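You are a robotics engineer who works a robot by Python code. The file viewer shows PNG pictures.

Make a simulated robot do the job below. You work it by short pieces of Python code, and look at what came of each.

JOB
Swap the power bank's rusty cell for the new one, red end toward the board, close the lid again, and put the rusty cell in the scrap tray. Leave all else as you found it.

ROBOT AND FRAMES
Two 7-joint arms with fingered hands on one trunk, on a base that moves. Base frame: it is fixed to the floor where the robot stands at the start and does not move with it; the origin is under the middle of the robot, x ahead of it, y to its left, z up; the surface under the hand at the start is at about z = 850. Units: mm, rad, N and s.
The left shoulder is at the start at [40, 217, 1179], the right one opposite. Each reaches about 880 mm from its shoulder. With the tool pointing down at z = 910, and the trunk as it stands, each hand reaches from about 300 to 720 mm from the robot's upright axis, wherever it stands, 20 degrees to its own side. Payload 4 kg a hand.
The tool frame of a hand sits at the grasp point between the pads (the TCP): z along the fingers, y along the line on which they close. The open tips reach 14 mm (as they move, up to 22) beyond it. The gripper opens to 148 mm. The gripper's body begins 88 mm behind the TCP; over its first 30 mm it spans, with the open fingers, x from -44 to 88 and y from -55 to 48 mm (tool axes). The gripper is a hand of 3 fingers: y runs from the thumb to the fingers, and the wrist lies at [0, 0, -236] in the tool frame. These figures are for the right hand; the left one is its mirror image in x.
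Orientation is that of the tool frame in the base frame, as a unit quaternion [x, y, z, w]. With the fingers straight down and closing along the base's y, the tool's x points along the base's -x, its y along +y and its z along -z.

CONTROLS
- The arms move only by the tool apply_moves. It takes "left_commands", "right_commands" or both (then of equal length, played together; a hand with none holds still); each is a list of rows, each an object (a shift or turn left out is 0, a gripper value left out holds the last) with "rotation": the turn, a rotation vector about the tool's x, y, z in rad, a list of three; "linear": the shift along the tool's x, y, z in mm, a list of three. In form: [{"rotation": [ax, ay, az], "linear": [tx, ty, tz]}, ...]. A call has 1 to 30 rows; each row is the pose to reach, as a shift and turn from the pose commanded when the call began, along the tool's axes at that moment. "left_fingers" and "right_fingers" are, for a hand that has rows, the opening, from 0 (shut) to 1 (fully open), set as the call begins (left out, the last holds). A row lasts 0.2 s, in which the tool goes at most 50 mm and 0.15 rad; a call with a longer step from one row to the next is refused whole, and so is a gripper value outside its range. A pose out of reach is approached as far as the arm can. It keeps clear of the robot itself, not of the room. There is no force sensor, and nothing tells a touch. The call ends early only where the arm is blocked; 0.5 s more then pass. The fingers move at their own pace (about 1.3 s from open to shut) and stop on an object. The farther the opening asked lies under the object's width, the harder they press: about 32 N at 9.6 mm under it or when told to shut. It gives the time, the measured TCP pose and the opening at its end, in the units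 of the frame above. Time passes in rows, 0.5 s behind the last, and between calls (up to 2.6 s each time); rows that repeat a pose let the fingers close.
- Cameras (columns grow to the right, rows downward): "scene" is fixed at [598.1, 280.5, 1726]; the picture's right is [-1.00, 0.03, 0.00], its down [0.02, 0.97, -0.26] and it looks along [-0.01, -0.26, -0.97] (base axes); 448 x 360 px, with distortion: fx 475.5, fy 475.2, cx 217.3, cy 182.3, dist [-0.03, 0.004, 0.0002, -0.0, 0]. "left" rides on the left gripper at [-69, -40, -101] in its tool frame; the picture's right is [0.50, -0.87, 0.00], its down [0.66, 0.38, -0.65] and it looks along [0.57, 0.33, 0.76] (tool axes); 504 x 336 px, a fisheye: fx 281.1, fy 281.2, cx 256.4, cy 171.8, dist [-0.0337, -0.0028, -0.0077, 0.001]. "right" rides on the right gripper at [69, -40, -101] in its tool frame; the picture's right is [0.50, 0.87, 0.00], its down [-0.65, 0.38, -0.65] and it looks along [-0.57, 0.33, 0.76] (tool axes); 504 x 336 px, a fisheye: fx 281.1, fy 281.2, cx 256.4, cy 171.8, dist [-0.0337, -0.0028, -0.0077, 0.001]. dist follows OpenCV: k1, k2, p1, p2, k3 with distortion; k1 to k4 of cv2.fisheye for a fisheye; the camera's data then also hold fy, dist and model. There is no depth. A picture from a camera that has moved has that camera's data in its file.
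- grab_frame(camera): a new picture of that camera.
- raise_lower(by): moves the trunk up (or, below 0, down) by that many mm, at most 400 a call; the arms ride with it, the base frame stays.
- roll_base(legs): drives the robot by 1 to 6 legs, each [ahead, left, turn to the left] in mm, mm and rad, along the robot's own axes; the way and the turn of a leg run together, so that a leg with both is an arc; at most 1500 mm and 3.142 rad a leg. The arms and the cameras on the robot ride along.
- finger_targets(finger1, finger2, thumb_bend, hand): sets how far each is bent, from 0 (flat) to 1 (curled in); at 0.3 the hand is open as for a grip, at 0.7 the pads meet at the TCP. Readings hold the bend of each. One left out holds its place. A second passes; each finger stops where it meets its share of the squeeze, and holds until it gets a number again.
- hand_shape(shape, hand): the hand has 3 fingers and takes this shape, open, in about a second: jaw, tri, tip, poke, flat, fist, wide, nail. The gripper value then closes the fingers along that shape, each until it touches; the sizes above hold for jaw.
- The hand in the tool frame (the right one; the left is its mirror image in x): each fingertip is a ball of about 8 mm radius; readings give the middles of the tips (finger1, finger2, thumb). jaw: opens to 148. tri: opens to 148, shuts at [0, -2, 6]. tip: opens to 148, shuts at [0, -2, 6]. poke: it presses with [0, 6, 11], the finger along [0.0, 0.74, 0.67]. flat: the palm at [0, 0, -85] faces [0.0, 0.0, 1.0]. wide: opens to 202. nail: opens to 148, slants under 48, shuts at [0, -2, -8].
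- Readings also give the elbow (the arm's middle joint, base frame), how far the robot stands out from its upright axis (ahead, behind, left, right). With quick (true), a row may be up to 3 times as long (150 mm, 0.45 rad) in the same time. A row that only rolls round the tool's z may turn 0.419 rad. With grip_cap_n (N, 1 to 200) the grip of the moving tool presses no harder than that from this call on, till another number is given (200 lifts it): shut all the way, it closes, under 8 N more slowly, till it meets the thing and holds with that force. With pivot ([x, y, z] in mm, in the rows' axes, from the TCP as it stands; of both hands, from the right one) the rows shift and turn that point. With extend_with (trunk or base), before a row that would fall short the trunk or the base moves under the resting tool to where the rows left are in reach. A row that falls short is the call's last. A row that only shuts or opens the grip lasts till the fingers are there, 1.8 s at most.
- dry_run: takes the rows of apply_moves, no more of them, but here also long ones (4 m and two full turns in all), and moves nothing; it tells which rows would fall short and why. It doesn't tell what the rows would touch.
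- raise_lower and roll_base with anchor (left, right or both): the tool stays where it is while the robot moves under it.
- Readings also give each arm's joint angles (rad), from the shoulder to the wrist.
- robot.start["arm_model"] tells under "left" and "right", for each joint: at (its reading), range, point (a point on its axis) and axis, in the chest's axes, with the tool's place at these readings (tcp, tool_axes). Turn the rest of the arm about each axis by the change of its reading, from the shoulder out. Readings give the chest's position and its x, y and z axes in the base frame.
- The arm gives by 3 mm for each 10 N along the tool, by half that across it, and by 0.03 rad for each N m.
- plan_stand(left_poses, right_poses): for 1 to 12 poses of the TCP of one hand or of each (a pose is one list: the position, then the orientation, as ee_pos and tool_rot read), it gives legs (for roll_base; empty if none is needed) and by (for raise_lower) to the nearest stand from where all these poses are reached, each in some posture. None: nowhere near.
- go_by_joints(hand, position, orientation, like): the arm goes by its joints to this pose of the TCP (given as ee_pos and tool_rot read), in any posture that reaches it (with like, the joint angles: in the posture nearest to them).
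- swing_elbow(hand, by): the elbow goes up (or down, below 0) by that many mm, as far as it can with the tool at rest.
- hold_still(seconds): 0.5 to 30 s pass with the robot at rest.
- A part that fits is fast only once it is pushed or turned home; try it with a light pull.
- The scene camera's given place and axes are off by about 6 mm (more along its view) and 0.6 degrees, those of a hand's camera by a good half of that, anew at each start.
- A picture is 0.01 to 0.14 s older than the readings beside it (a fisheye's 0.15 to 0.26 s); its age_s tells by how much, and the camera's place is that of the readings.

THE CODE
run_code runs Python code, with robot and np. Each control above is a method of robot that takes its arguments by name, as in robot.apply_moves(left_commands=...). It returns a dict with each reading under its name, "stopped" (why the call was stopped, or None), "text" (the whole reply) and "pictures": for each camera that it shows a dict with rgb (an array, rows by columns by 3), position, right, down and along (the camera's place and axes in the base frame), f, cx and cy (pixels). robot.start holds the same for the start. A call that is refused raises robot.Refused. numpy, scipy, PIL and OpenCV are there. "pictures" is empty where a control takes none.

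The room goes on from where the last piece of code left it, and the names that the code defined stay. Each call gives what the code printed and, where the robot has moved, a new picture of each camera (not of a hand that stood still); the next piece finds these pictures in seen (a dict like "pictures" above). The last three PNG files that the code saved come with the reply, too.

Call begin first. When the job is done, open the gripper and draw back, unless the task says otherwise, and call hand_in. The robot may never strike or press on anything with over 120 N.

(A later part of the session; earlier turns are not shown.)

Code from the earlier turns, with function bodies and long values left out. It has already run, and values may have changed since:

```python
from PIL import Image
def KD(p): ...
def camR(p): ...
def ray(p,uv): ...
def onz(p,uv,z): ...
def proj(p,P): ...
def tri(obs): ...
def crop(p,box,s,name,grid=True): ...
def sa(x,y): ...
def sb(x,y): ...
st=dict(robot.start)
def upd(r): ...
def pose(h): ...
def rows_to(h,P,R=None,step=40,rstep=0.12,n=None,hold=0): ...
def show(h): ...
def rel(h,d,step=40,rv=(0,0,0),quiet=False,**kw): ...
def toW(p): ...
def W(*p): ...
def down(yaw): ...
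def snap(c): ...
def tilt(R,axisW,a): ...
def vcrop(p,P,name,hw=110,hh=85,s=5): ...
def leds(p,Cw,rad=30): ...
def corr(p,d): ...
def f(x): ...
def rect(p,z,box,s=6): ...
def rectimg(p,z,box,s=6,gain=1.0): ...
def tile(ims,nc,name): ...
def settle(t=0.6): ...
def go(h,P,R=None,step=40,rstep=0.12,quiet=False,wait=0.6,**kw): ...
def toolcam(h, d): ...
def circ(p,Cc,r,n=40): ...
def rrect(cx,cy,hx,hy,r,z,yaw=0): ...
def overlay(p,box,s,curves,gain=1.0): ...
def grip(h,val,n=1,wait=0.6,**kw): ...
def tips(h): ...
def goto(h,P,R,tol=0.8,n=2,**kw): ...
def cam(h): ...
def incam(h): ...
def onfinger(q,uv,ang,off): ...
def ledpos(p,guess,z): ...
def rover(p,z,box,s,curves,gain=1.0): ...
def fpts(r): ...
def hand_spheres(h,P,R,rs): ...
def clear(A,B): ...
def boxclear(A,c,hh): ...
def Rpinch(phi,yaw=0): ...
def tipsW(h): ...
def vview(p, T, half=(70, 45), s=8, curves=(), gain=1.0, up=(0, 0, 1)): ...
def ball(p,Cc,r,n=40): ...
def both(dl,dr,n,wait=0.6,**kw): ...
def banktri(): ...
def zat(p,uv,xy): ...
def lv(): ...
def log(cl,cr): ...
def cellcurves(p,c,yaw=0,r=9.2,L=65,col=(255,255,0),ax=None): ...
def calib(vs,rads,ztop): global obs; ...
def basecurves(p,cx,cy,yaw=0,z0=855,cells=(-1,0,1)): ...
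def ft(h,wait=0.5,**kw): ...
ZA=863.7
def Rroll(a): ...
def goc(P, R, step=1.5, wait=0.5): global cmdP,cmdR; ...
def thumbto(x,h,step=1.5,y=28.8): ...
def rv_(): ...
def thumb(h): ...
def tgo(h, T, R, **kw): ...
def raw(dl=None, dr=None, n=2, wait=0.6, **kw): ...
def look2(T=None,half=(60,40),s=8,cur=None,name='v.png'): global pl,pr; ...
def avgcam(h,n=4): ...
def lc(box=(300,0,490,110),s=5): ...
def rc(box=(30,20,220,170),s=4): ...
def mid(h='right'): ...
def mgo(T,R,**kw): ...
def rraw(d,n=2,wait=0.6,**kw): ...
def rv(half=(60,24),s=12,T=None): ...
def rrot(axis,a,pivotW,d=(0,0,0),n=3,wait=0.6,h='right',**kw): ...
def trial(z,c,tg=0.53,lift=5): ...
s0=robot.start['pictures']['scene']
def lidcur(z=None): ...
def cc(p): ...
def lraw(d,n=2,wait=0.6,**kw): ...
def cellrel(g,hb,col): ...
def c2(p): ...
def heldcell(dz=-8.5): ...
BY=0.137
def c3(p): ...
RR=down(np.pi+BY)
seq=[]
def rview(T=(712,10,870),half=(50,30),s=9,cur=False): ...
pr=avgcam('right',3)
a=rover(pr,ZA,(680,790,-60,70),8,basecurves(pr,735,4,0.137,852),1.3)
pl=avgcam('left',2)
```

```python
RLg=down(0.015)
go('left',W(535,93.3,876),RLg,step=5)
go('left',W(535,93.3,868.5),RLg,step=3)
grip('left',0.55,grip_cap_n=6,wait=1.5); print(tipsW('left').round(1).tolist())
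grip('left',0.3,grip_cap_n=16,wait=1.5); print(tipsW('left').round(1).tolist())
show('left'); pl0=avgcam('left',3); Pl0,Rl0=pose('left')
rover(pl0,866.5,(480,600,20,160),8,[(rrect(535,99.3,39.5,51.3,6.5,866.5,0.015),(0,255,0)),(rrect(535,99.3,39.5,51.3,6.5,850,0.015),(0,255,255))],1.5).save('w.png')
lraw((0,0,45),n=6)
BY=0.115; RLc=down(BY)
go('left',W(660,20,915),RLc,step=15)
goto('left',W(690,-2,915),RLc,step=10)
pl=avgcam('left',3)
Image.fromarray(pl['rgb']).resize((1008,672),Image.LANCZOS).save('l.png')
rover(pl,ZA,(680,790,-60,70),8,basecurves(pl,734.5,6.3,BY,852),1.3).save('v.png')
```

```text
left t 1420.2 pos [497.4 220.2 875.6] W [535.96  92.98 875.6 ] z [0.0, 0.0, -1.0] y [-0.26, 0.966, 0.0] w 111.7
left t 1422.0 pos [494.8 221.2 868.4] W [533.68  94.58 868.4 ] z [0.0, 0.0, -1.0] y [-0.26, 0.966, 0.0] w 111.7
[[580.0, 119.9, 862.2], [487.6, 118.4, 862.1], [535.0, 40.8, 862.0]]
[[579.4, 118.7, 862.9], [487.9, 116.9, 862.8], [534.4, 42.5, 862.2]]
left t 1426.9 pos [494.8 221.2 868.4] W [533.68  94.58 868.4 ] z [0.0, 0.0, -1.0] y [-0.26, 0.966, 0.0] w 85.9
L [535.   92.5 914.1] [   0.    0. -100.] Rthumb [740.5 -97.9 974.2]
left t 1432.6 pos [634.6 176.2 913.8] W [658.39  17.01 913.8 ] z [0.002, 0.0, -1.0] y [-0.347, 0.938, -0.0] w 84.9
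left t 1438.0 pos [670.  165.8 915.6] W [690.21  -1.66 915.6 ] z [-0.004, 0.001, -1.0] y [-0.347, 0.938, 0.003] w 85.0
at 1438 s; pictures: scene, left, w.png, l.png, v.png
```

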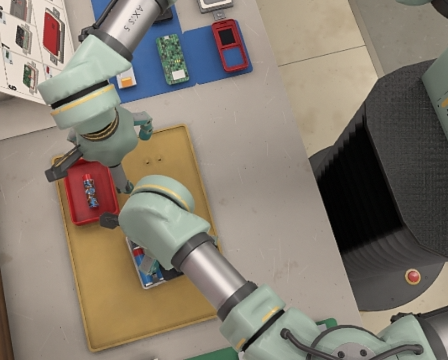

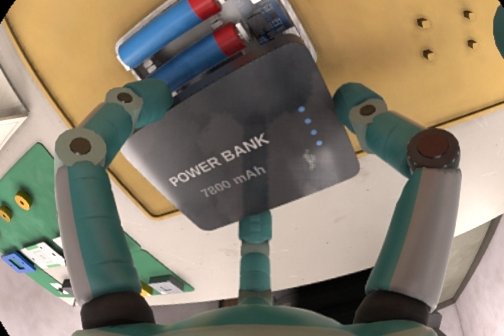

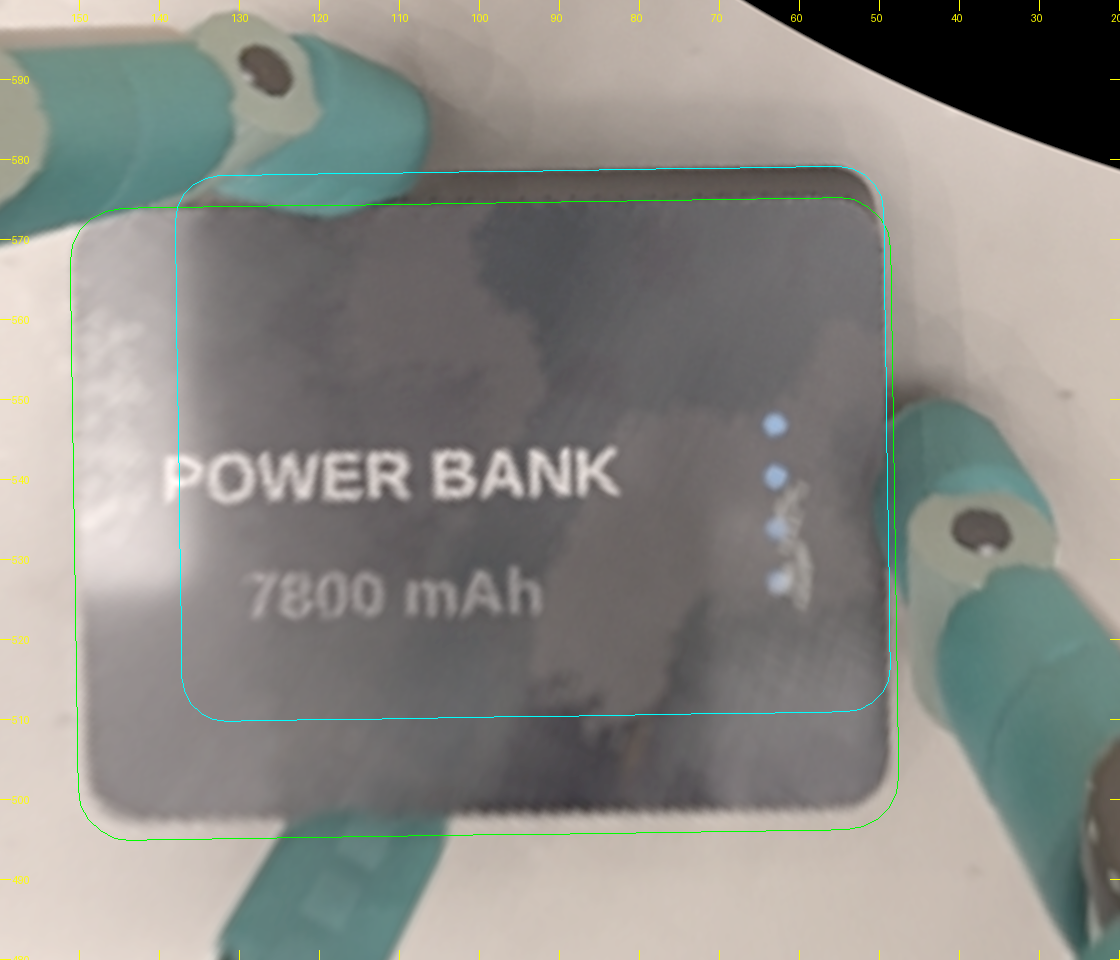

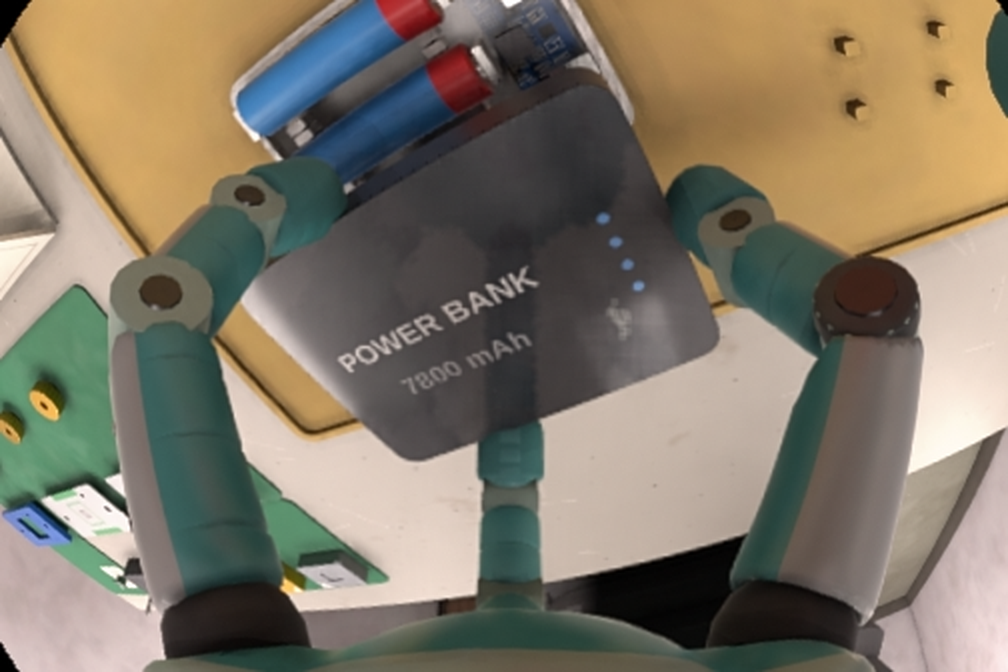

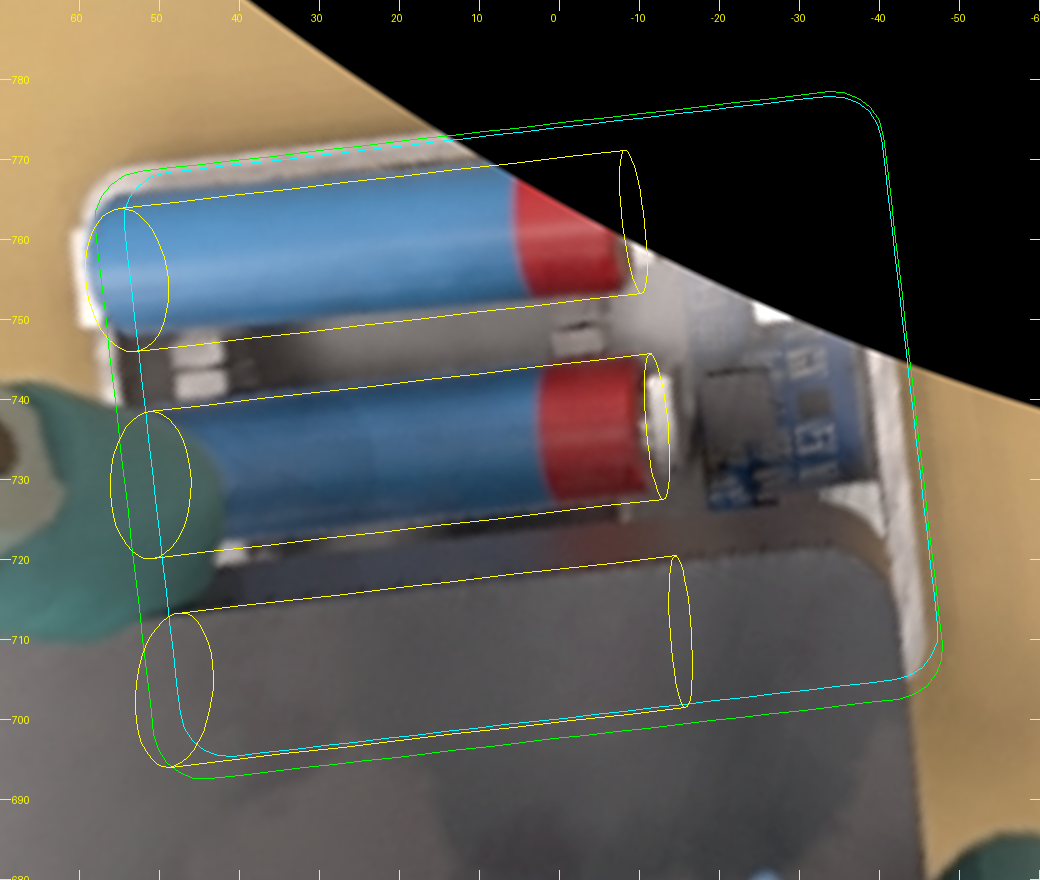

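```python
BY=0.097; RLc=down(BY)
goto('right',W(715,-190,935),down(np.pi),step=20)
go('left',W(734.2,1.9,910),RLc,step=10)
goto('left',W(734.2,1.9,896),RLc,step=5)
def lidcur():
    P,R=pose('left'); c=toW(P+R.apply([-1.6,5.6,18.4])); y=toW(R.apply([0,1,0])); yw=np.arctan2(-y[0],y[1])
    return [(rrect(c[0],c[1],39.5,51.3,6.5,c[2],yw),(255,0,255)),(rrect(c[0],c[1],39.5,51.3,6.5,c[2]+16.5,yw),(255,255,0))]
def c4(p): return basecurves(p,735.3,7.6,BY,852)[:2]+lidcur()
def look3(cur=True):
    global pl,pr
    pl=avgcam('left',3); pr=avgcam('right',3)
    tile([vview(pl,W(770,-15,865),(50,28),13,c4(pl) if cur else (),1.4),vview(pr,W(738,-42,865),(55,28),12,c4(pr) if cur else (),1.4)],1,'v.png')
look3()
```

```text
right t 1443.3 pos [740.  -10.8 935.1] W [ 715.28 -189.97  935.1 ] z [0.002, -0.002, -1.0] y [0.244, -0.97, 0.002] w 89.0
left t 1445.6 pos [712.5 179.6 910.4] W [734.79   1.42 910.4 ] z [0.006, 0.001, -1.0] y [-0.339, 0.941, -0.001] w 85.4
left t 1449.5 pos [712.7 180.  894.2] W [735.08   1.75 894.2 ] z [0.005, -0.005, -1.0] y [-0.331, 0.944, -0.007] w 85.4
at 1449 s; pictures: scene, right, left, v.png
```

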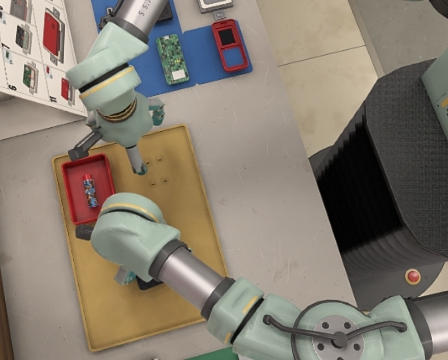

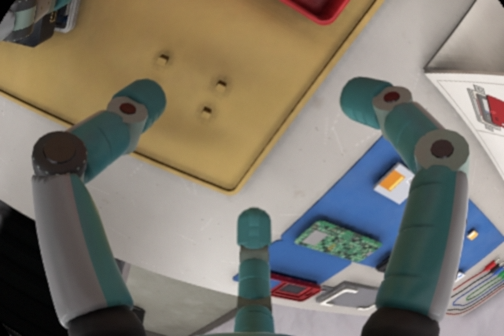

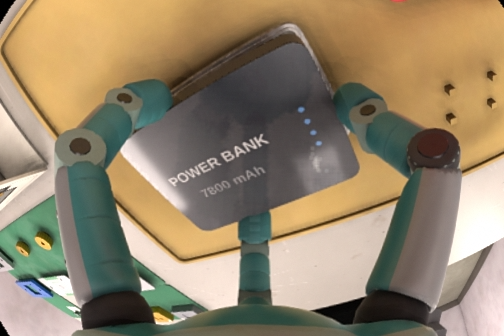

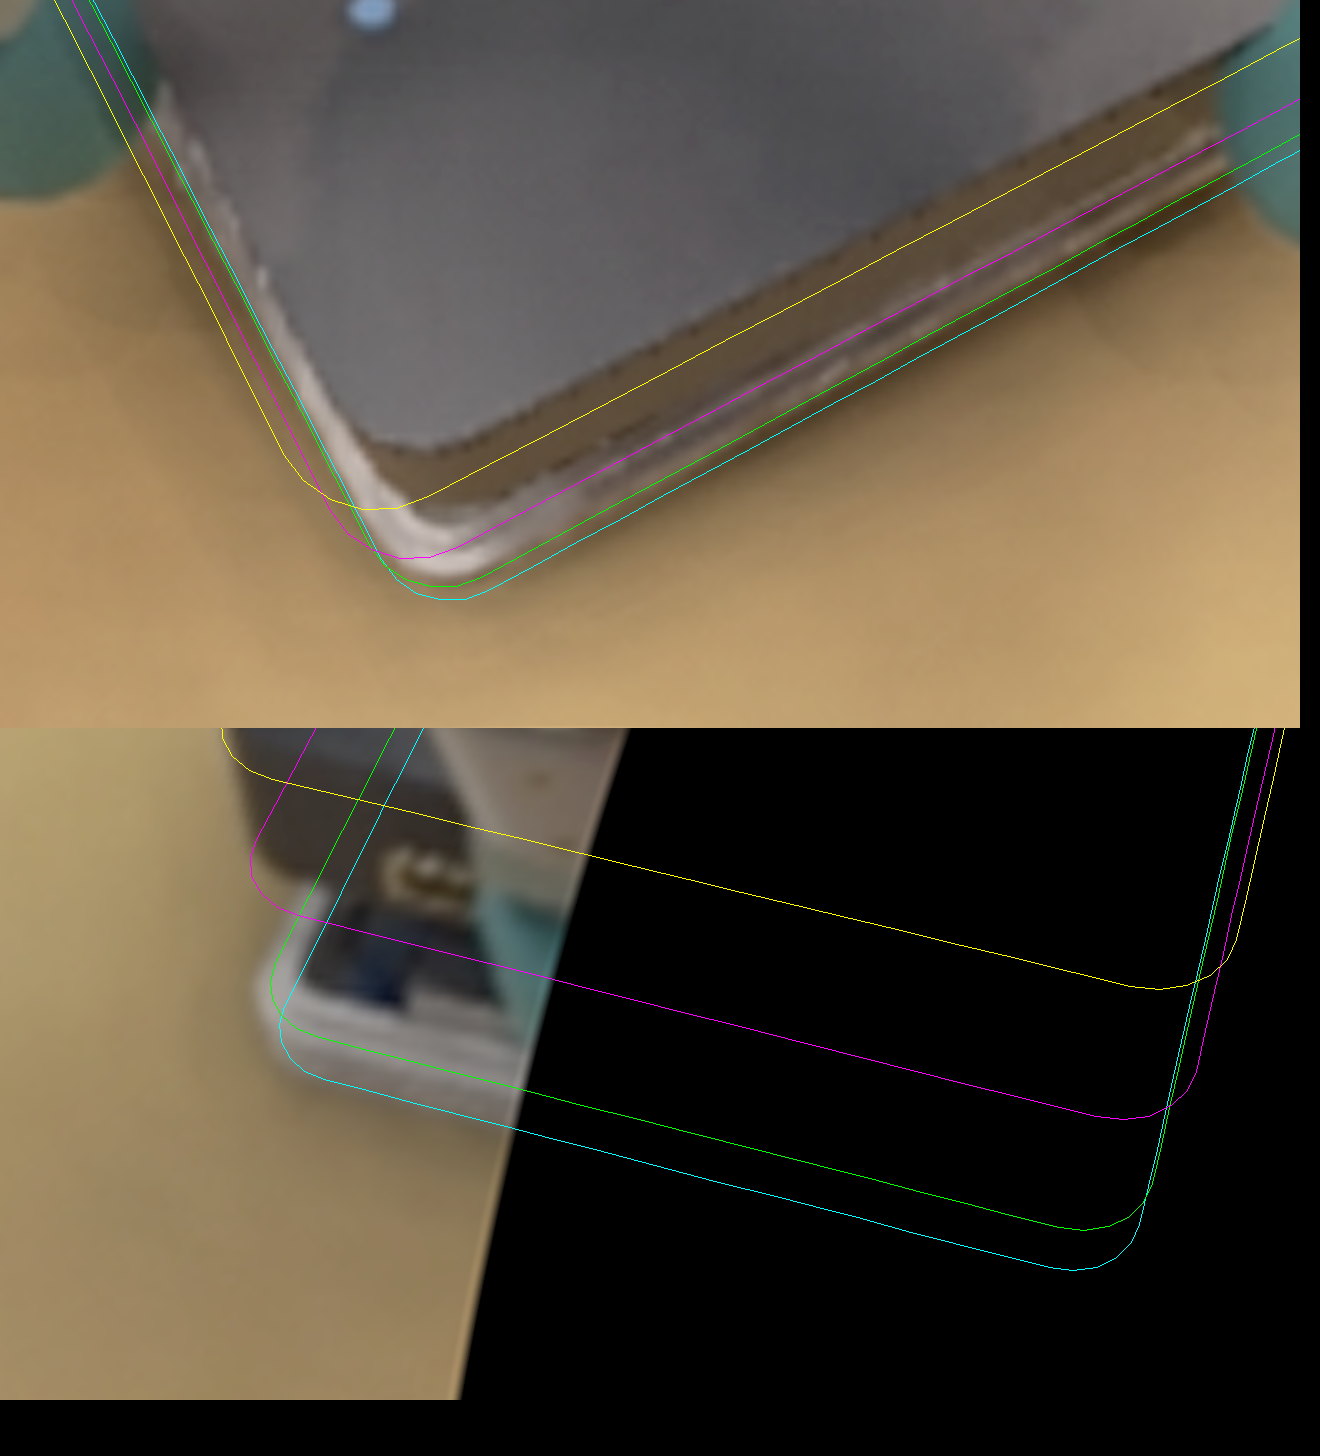

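```python
def cr(p,box=(230,15,380,190),s=5): return Image.fromarray(p['rgb']).crop(box).resize(((box[2]-box[0])*s,(box[3]-box[1])*s),Image.BICUBIC)
tile([cr(pl0),cr(pl)],2,'w.png')
P,R=pose('left')
cur=[(rrect(735.3,7.6,39.5,51.3,6.5,858.5,BY),(0,255,0))]
a=rover(pl,875.8,(680,790,-60,70),8,lidcur(),1.4); a.save('v.png')
print(st['left_fingertips'])
```

```text
[[-45.0, 26.2, 6.0], [44.6, 25.6, 5.9], [0.1, -49.6, 6.0]]
at 1449 s; pictures: w.png, v.png
```

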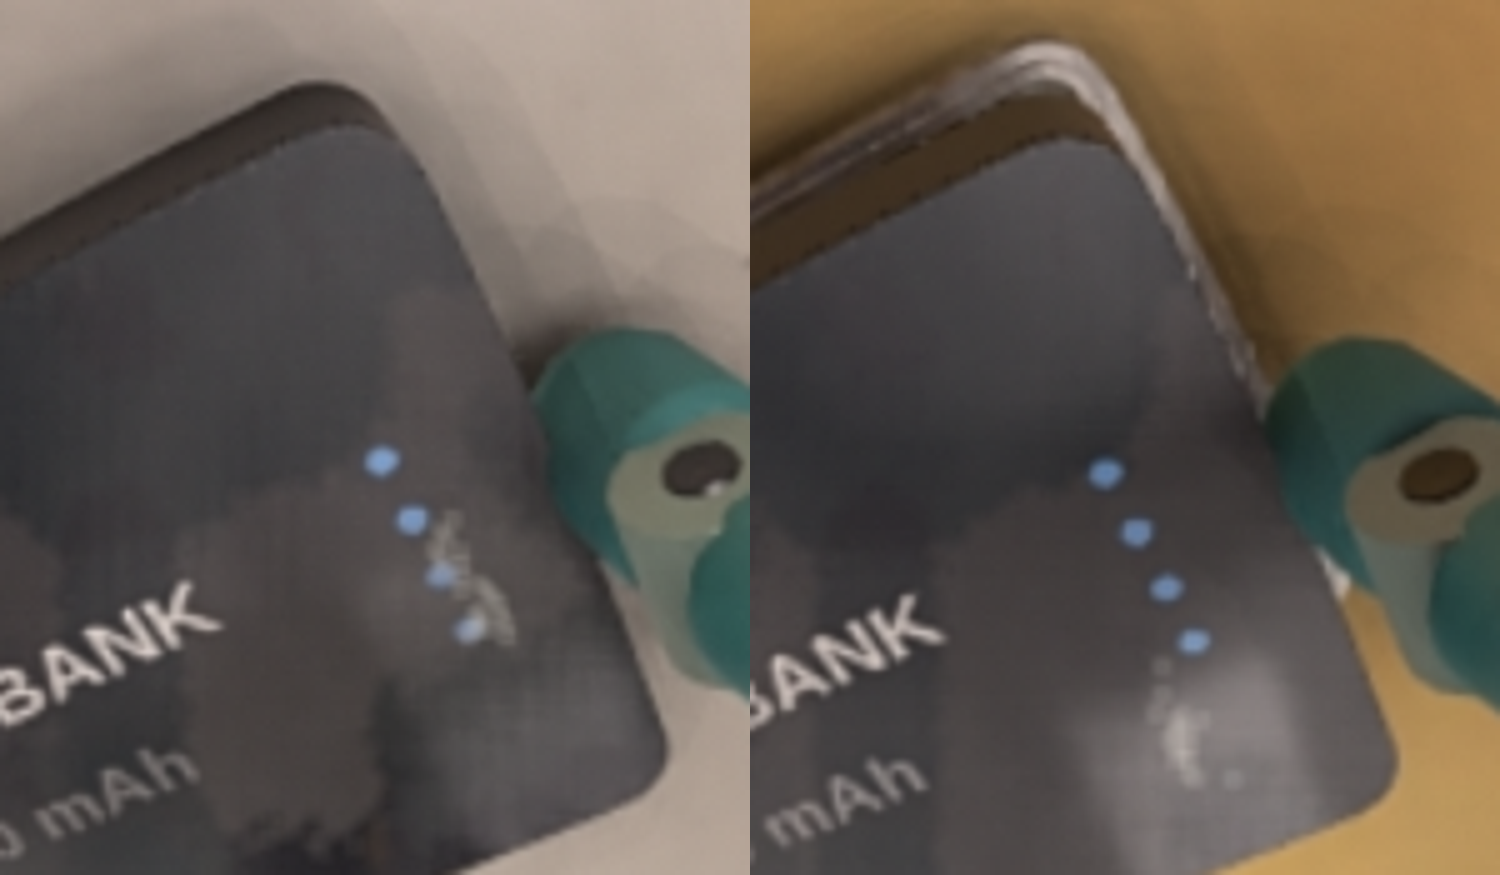

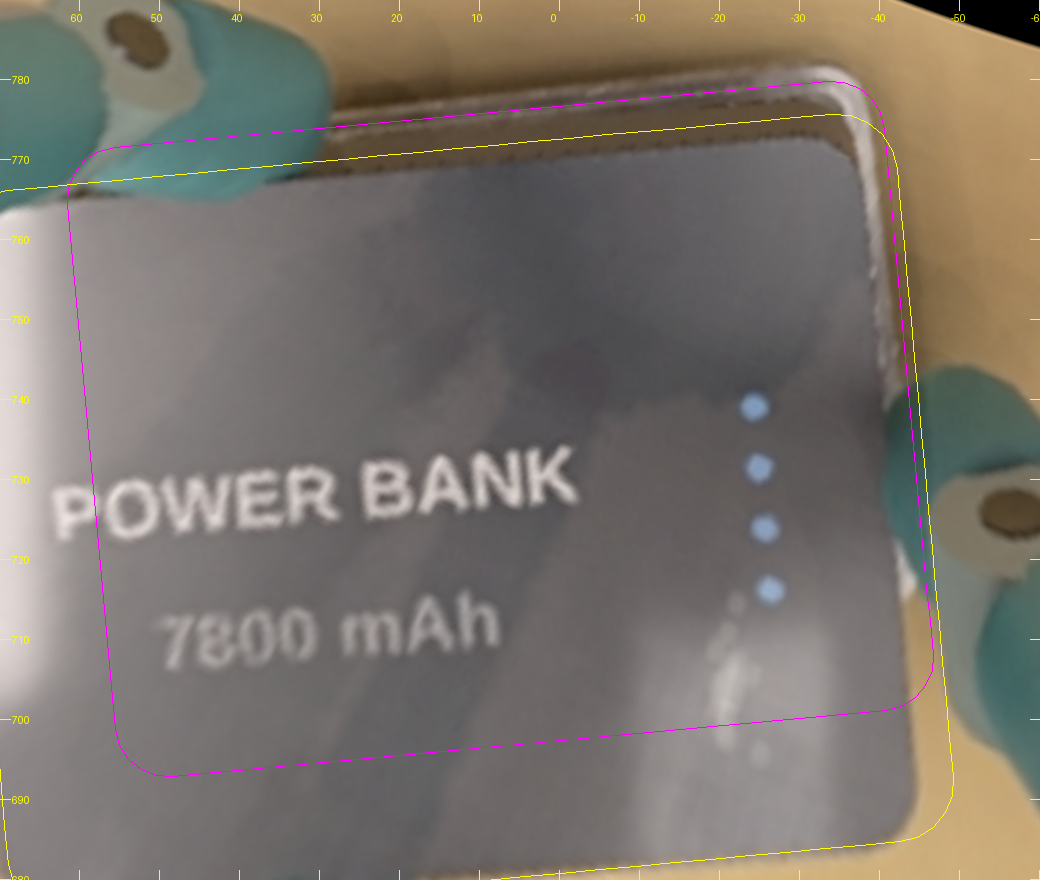

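```python
rrot((0,0,1),0.012,toW(pose('left')[0]),d=(1.0,-2.9,0),n=3,h='left')
lraw((0,0,-8),n=4)
def lidcur():
    P,R=pose('left'); c=toW(P+R.apply([0.5,8.5,18.4])); y=toW(R.apply([0,1,0])); yw=np.arctan2(-y[0],y[1])
    return [(rrect(c[0],c[1],39.5,51.3,6.5,c[2],yw),(255,0,255))]
goto('right',W(715,-215,945),down(np.pi+0.55),step=20)
look3()
```

```text
[[777.7, 29.5, 888.6], [688.7, 19.4, 888.4], [741.0, -50.7, 888.9]]
L [734.2  -1.8 887.6] [   0.3   -0.8 -100. ] Rthumb [ 715.4 -137.8  928.9]
right t 1457.8 pos [745.1 -35.9 944.8] W [ 714.14 -215.56  944.8 ] z [-0.004, -0.002, -1.0] y [0.717, -0.697, -0.002] w 89.0
at 1458 s; pictures: scene, right, left, v.png
```

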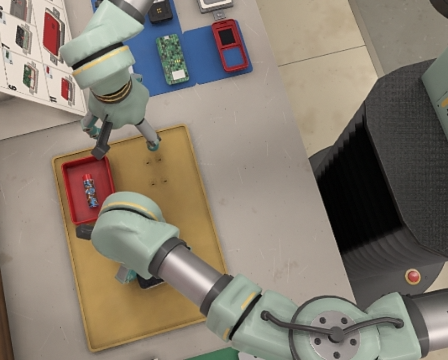

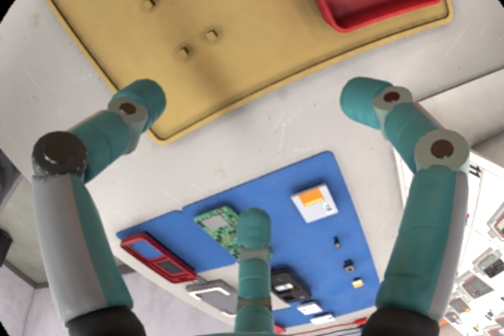

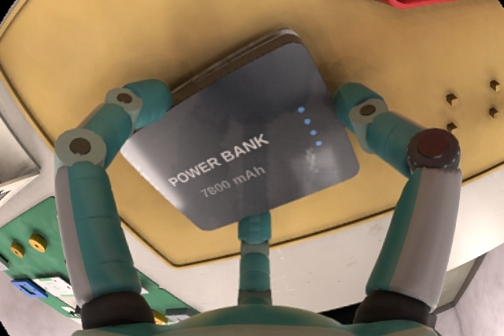

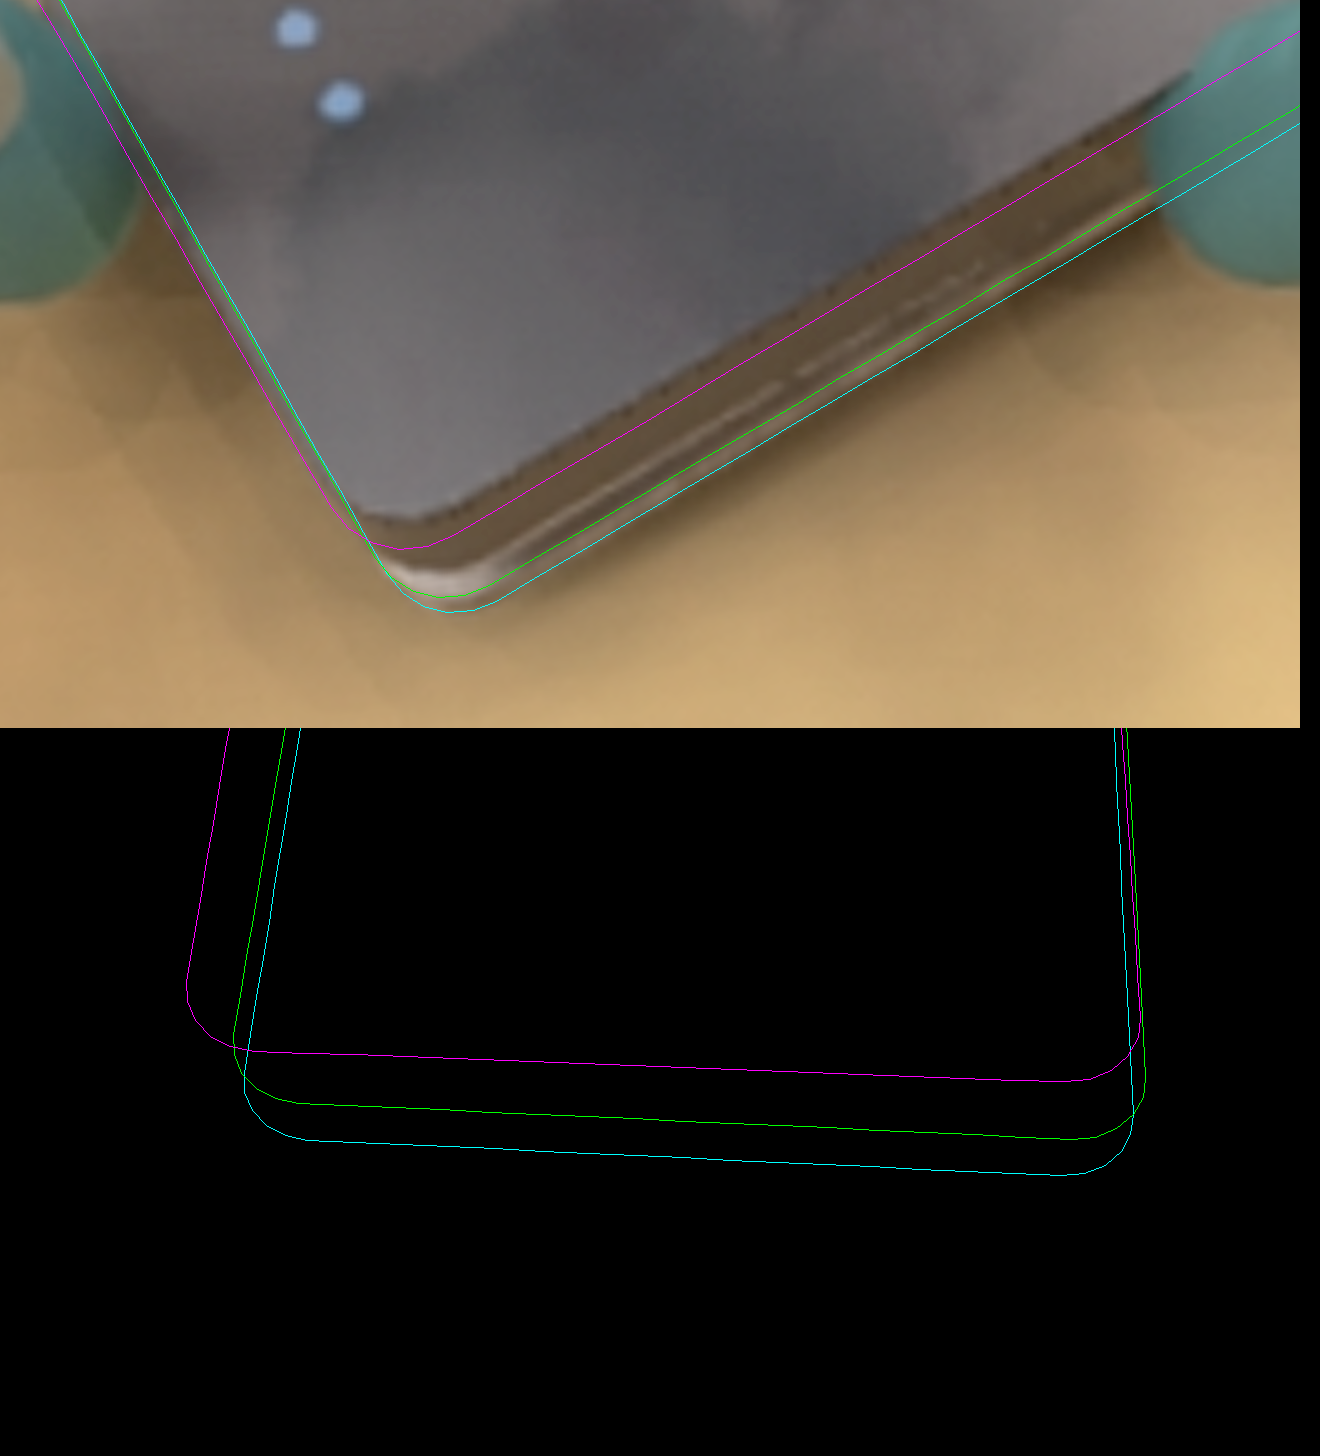

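```python
goto('right',W(700,-190,990),down(np.pi),step=20)
seq=[]
def lv():
    p=avgcam('left',2); seq.append(cr(p,(150,15,380,130),4)); return p
for dz in (-4,-3,-3,-3):
    lraw((0,0,dz),n=3); lv()
tile(seq,2,'v.png')
```

```text
right t 1462.3 pos [726.  -14.4 989.8] W [ 700.83 -190.07  989.8 ] z [0.002, 0.002, -1.0] y [0.248, -0.969, -0.002] w 89.0
L [735.4  -0.9 883.3] [   0.2   -0.6 -100. ] Rthumb [ 700.6 -137.8  983.5]
L [735.5  -2.1 881.1] [   0.1   -0.8 -100. ] Rthumb [ 700.6 -137.8  983.5]
L [736.3  -0.8 878.9] [   0.2   -0.2 -100. ] Rthumb [ 700.4 -137.9  983.5]
L [736.3  -0.8 878.5] [   0.2   -0.2 -100. ] Rthumb [ 700.2 -137.9  983.7]
at 1469 s; pictures: scene, right, left, v.png
```

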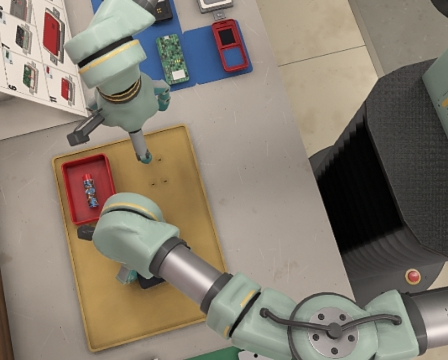

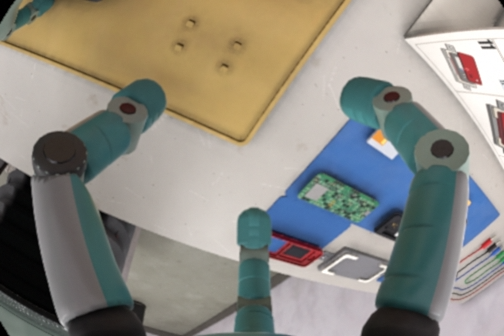

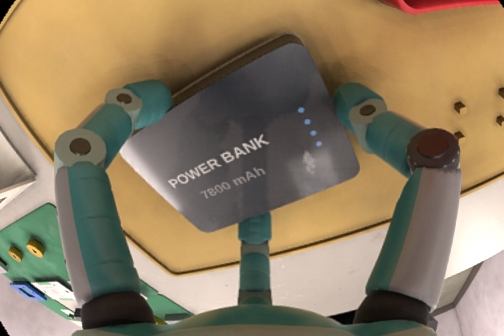

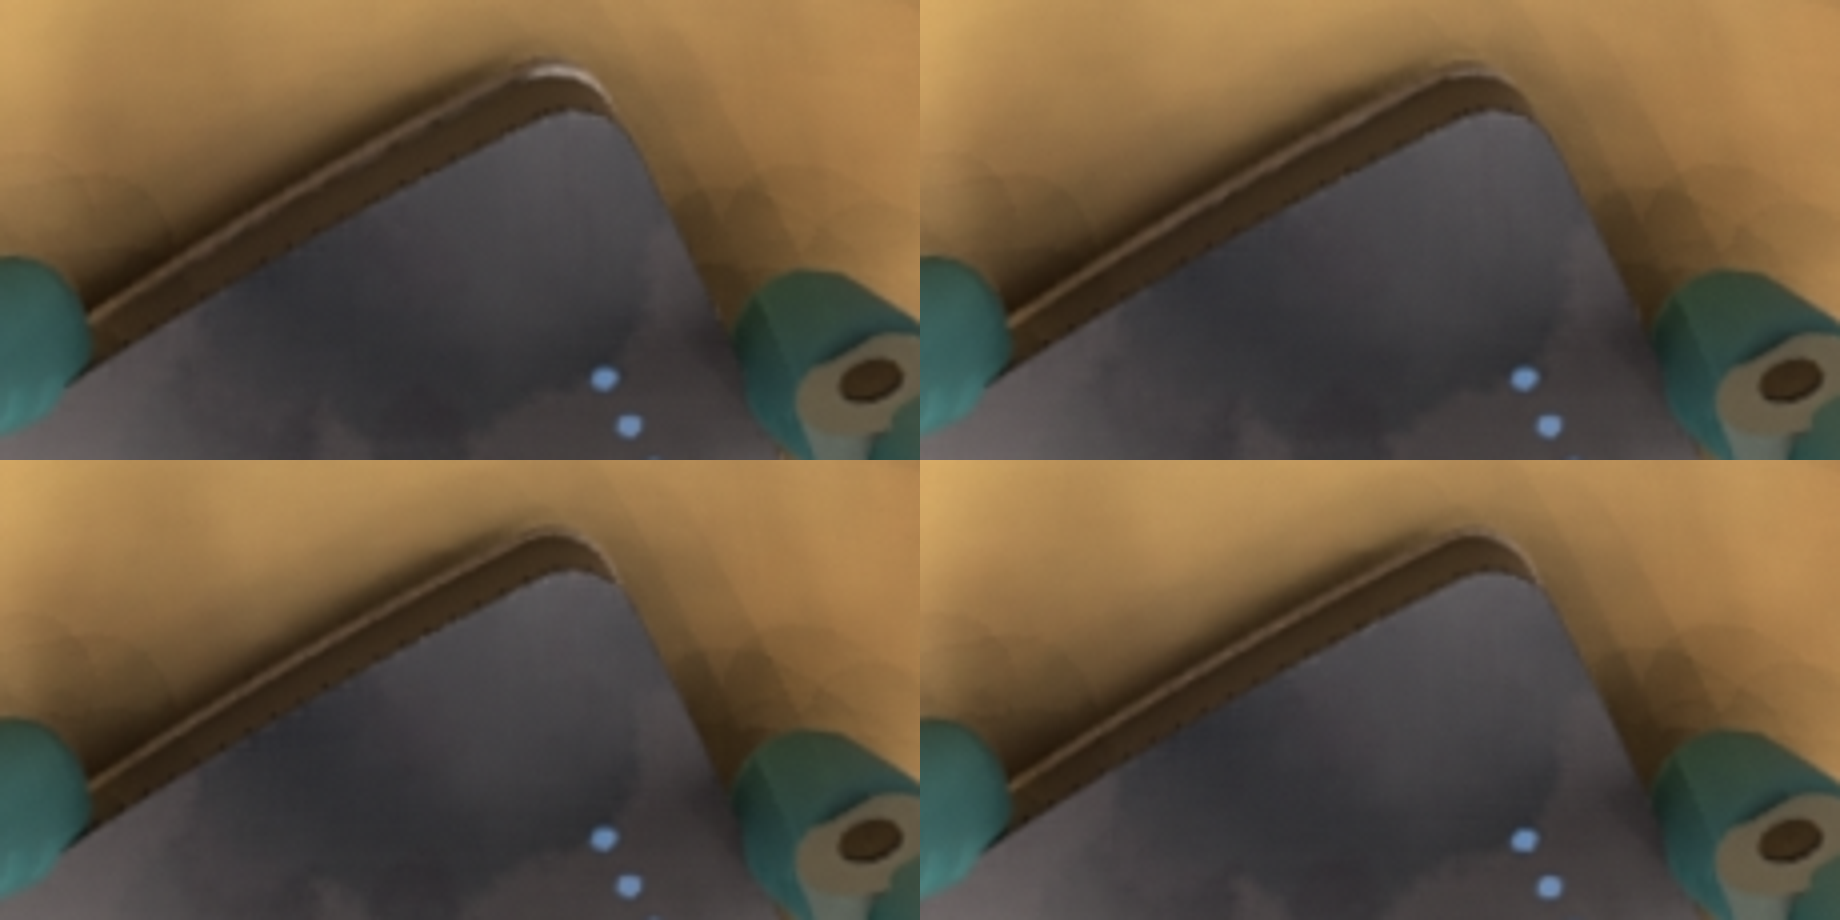

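```python
seq=[]
lraw((0,0,-4),n=3); lv()
lraw((0,0,6),n=3)
grip('left',0.75,grip_cap_n=10,wait=1.2)
lraw((0,0,25),n=4)
pl=avgcam('left',2)
grip('left',0.0,grip_cap_n=20,wait=1.5)
go('left',W(735.3,7.6,897),RLc,step=5)
for i in range(5): lraw((0,0,-4.5),n=3)
print(st['left_fingertips'])
lraw((0,0,22),n=5)
tile(seq+[cr(pl,(100,0,400,220),3)],2,'v.png')
```

```text
L [733.9  -1.9 877.7] [   0.4   -0.  -100. ] Rthumb [ 699.2 -138.2  984.5]
L [733.9  -1.9 878.4] [   0.2   -0.2 -100. ] Rthumb [ 699.6 -138.2  984.4]
L [735.1  -1.  901.6] [   0.4   -0.6 -100. ] Rthumb [ 700.3 -137.4  983.5]
left t 1483.5 pos [712.  185.5 896.2] W [735.73   7.26 896.2 ] z [0.003, -0.006, -1.0] y [-0.337, 0.941, -0.006] w 0.0
L [734.4   5.6 893.3] [   0.2   -0.6 -100. ] Rthumb [ 700.3 -137.5  983.5]
L [734.4   5.8 893. ] [   0.4   -0.6 -100. ] Rthumb [ 699.8 -137.2  983.7]
L [734.5   5.9 892.8] [   0.6   -0.6 -100. ] Rthumb [ 699.9 -136.2  984. ]
L [736.9   7.1 891.9] [   0.8   -0.7 -100. ] Rthumb [ 698.4 -136.9  984.5]
L [737.    7.5 891.7] [   0.9   -0.9 -100. ] Rthumb [ 699.4 -137.9  984.8]
[[-5.0, 3.0, 5.8], [4.5, 3.5, 6.4], [0.1, -6.3, 6.1]]
L [736.6   6.9 896.8] [  -0.2   -0.4 -100. ] Rthumb [ 699.  -137.3  984.2]
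at 1493 s; pictures: scene, left, v.png
```

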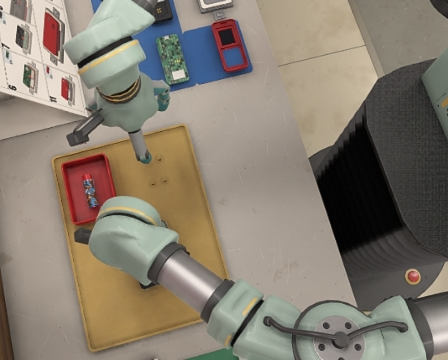

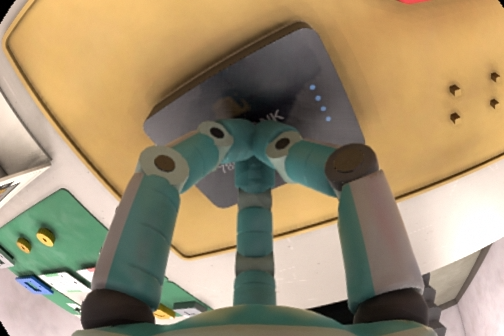

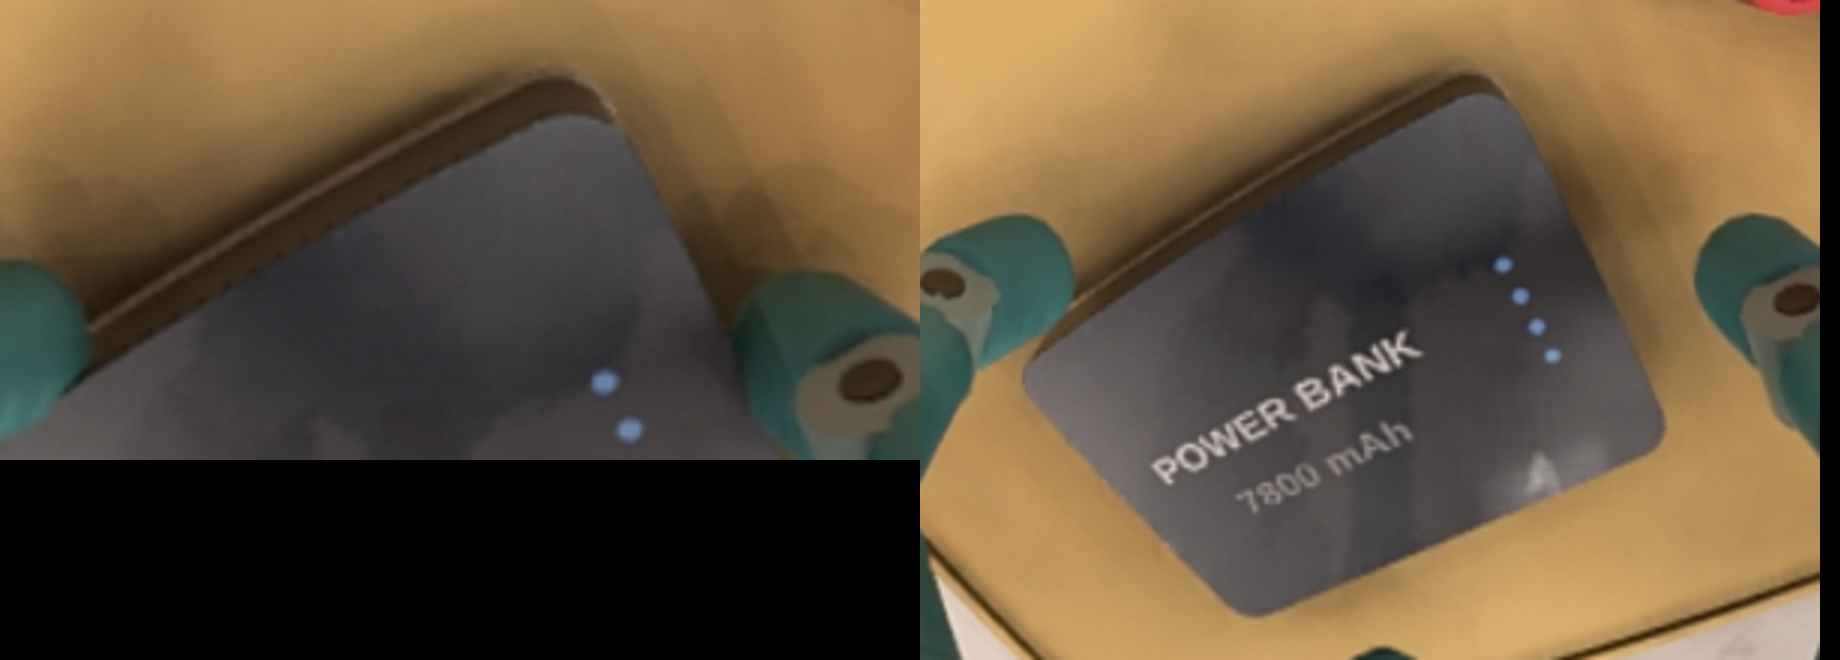

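```python
lraw((0,0,12),n=3)
grip('left',0.76,grip_cap_n=6,wait=1.2)
go('left',W(735.5,0,892),RLc,step=5)
go('left',W(735.5,0,877.5),RLc,step=4)
grip('left',0.55,grip_cap_n=6,wait=1.5)
grip('left',0.3,grip_cap_n=16,wait=1.5); print(tipsW('left').round(1).tolist())
seq=[]; lv()
lraw((0,0,5),n=5); lv()
lraw((0,0,7),n=5); lv()
tile(seq,2,'v.png')
```

```text
L [736.    6.1 909.7] [  -0.2   -0.4 -100. ] Rthumb [ 699.  -137.2  984.1]
left t 1499.2 pos [713.8 178.1 889.9] W [735.68  -0.36 889.9 ] z [-0.003, 0.006, -1.0] y [-0.331, 0.944, 0.006] w 109.7
left t 1501.1 pos [713.9 178.7 879.8] W [735.93   0.2  879.8 ] z [0.005, -0.003, -1.0] y [-0.339, 0.941, -0.005] w 109.7
[[779.4, 30.2, 872.2], [689.0, 20.8, 871.7], [742.3, -50.2, 872.2]]
L [734.9   2.6 883.4] [   0.4   -0.6 -100. ] Rthumb [ 700.5 -136.2  983.8]
L [735.6   1.4 892.4] [   0.4   -0.6 -100. ] Rthumb [ 700.5 -136.2  983.8]
at 1511 s; pictures: scene, left, v.png
```

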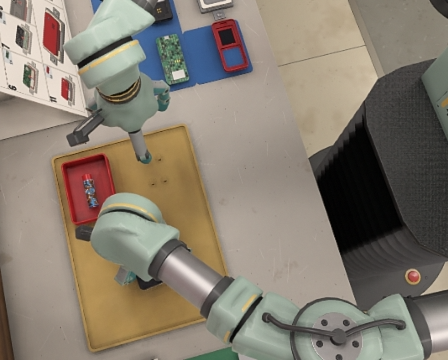

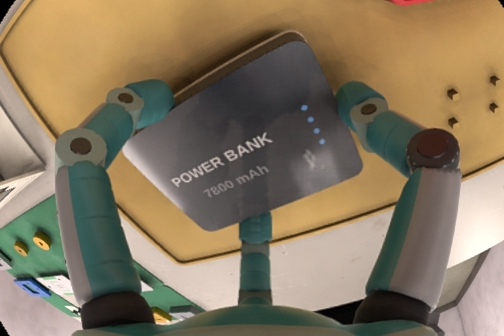

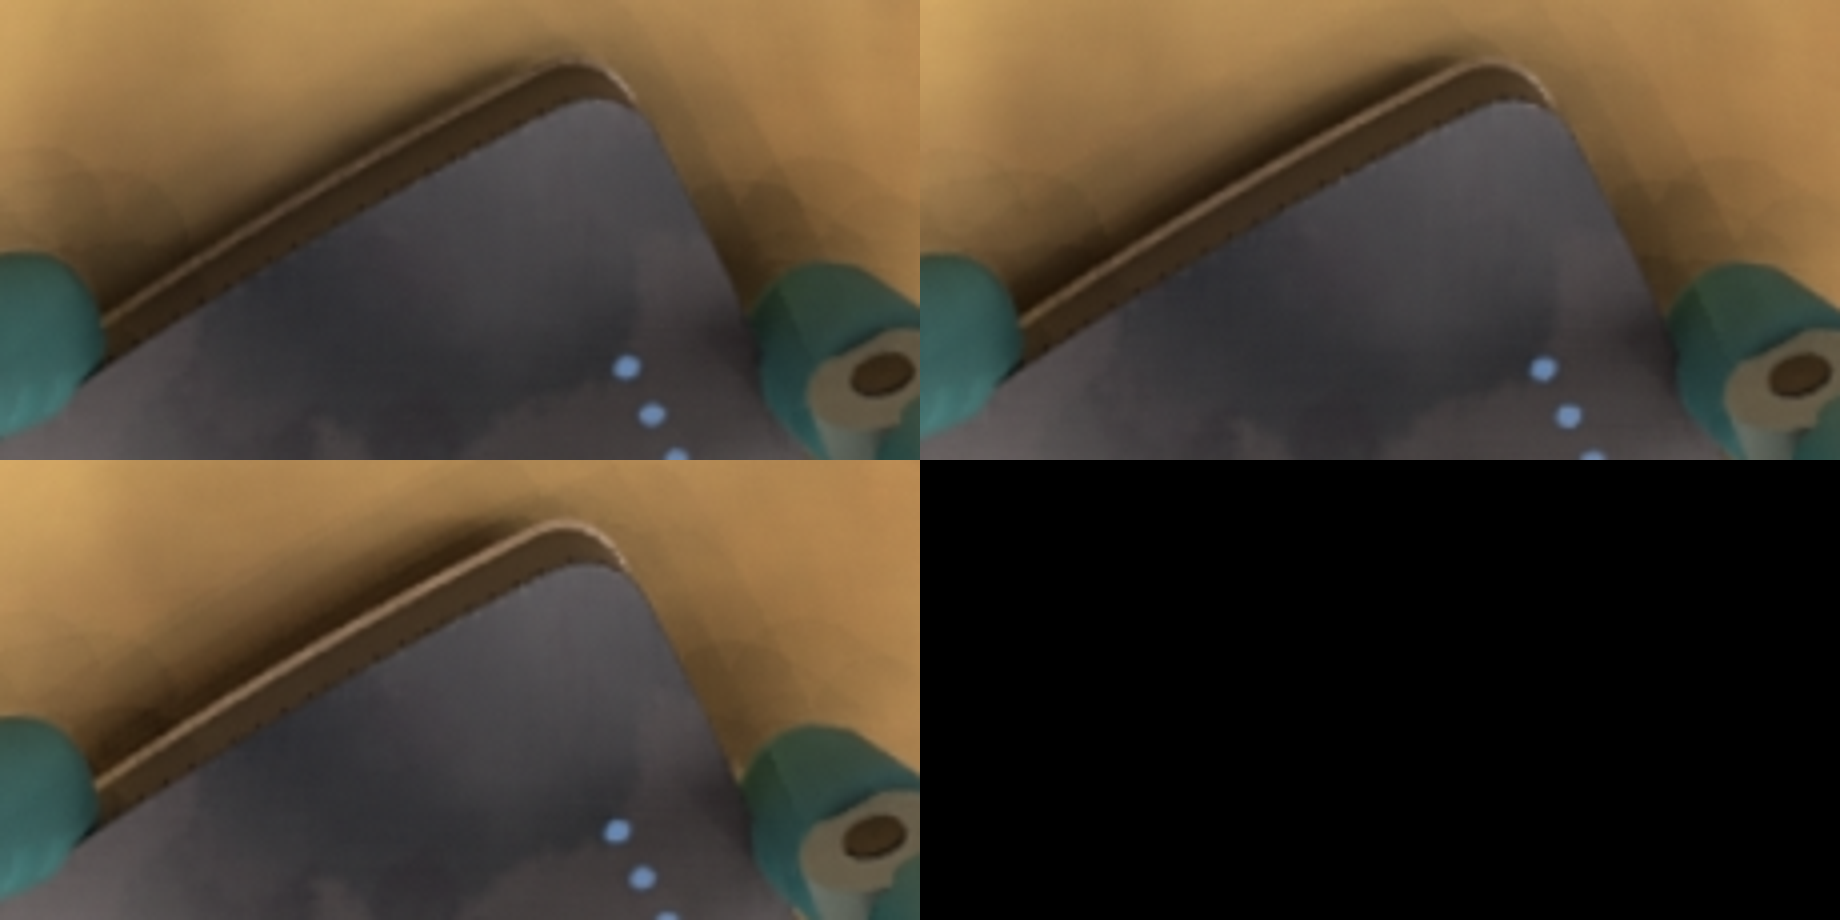

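```python
goto('left',W(706.5,-8.5,890),down(0),step=5,rstep=0.03)
go('left',W(706.5,-8.5,882),down(0),step=3)
lraw((0,0,-3),n=3)
lraw((0,0,-3),n=3)
grip('left',0.76,grip_cap_n=6,wait=1.2)
lraw((0,0,30),n=4)
grip('left',0.0,grip_cap_n=20,wait=1.5)
go('left',W(706.5,-1.5,897),down(0),step=5)
for i in range(3): lraw((0,0,-5),n=3)
lraw((0,0,45),n=6)
grip('left',1.0,grip_cap_n=200,wait=1.2)
go('left',W(560,230,1010),down(0),step=25)
s1=snap('scene')
a=Image.fromarray(s0['rgb']).resize((896,720),Image.BICUBIC); b=Image.fromarray(s1['rgb']).resize((896,720),Image.BICUBIC)
tile([a,b],2,'s.png')
```

```text
left t 1515.3 pos [686.2 164.9 891.4] W [705.71  -6.47 891.4 ] z [-0.001, -0.006, -1.0] y [-0.246, 0.969, -0.006] w 86.3
left t 1517.4 pos [685.2 161.6 881.2] W [703.94  -9.43 881.2 ] z [-0.002, 0.002, -1.0] y [-0.248, 0.969, 0.002] w 86.7
L [704.6 -10.  878.3] [  -0.2    0.2 -100. ] Rthumb [ 700.4 -136.3  983.9]
L [705.2 -10.  877.8] [   0.     0.4 -100. ] Rthumb [ 700.  -136.3  984. ]
L [706.2  -9.5 904.5] [  -0.2    0.4 -100. ] Rthumb [ 700.4 -136.3  983.9]
left t 1532.6 pos [686.1 169.4 897.5] W [706.7   -2.08 897.5 ] z [0.005, -0.005, -1.0] y [-0.236, 0.972, -0.006] w 0.1
L [706.6  -2.  893.2] [   0.5   -0.7 -100. ] Rthumb [ 700.3 -136.   984. ]
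L [706.5  -2.  892.9] [   0.7   -0.5 -100. ] Rthumb [ 699.2 -137.6  984. ]
L [707.3  -1.4 892.4] [   0.7   -0.5 -100. ] Rthumb [ 698.7 -137.7  984.2]
L [705.7  -1.4 926.3] [   0.2   -0.2 -100. ] Rthumb [ 700.9 -137.8  985.1]
left t 1546.5 pos [ 487.6  358.4 1010.9] W [ 559.97  229.43 1010.9 ] z [-0.001, -0.004, -1.0] y [-0.246, 0.969, -0.004] w 146.9
at 1547 s; pictures: scene, left, s.png
```

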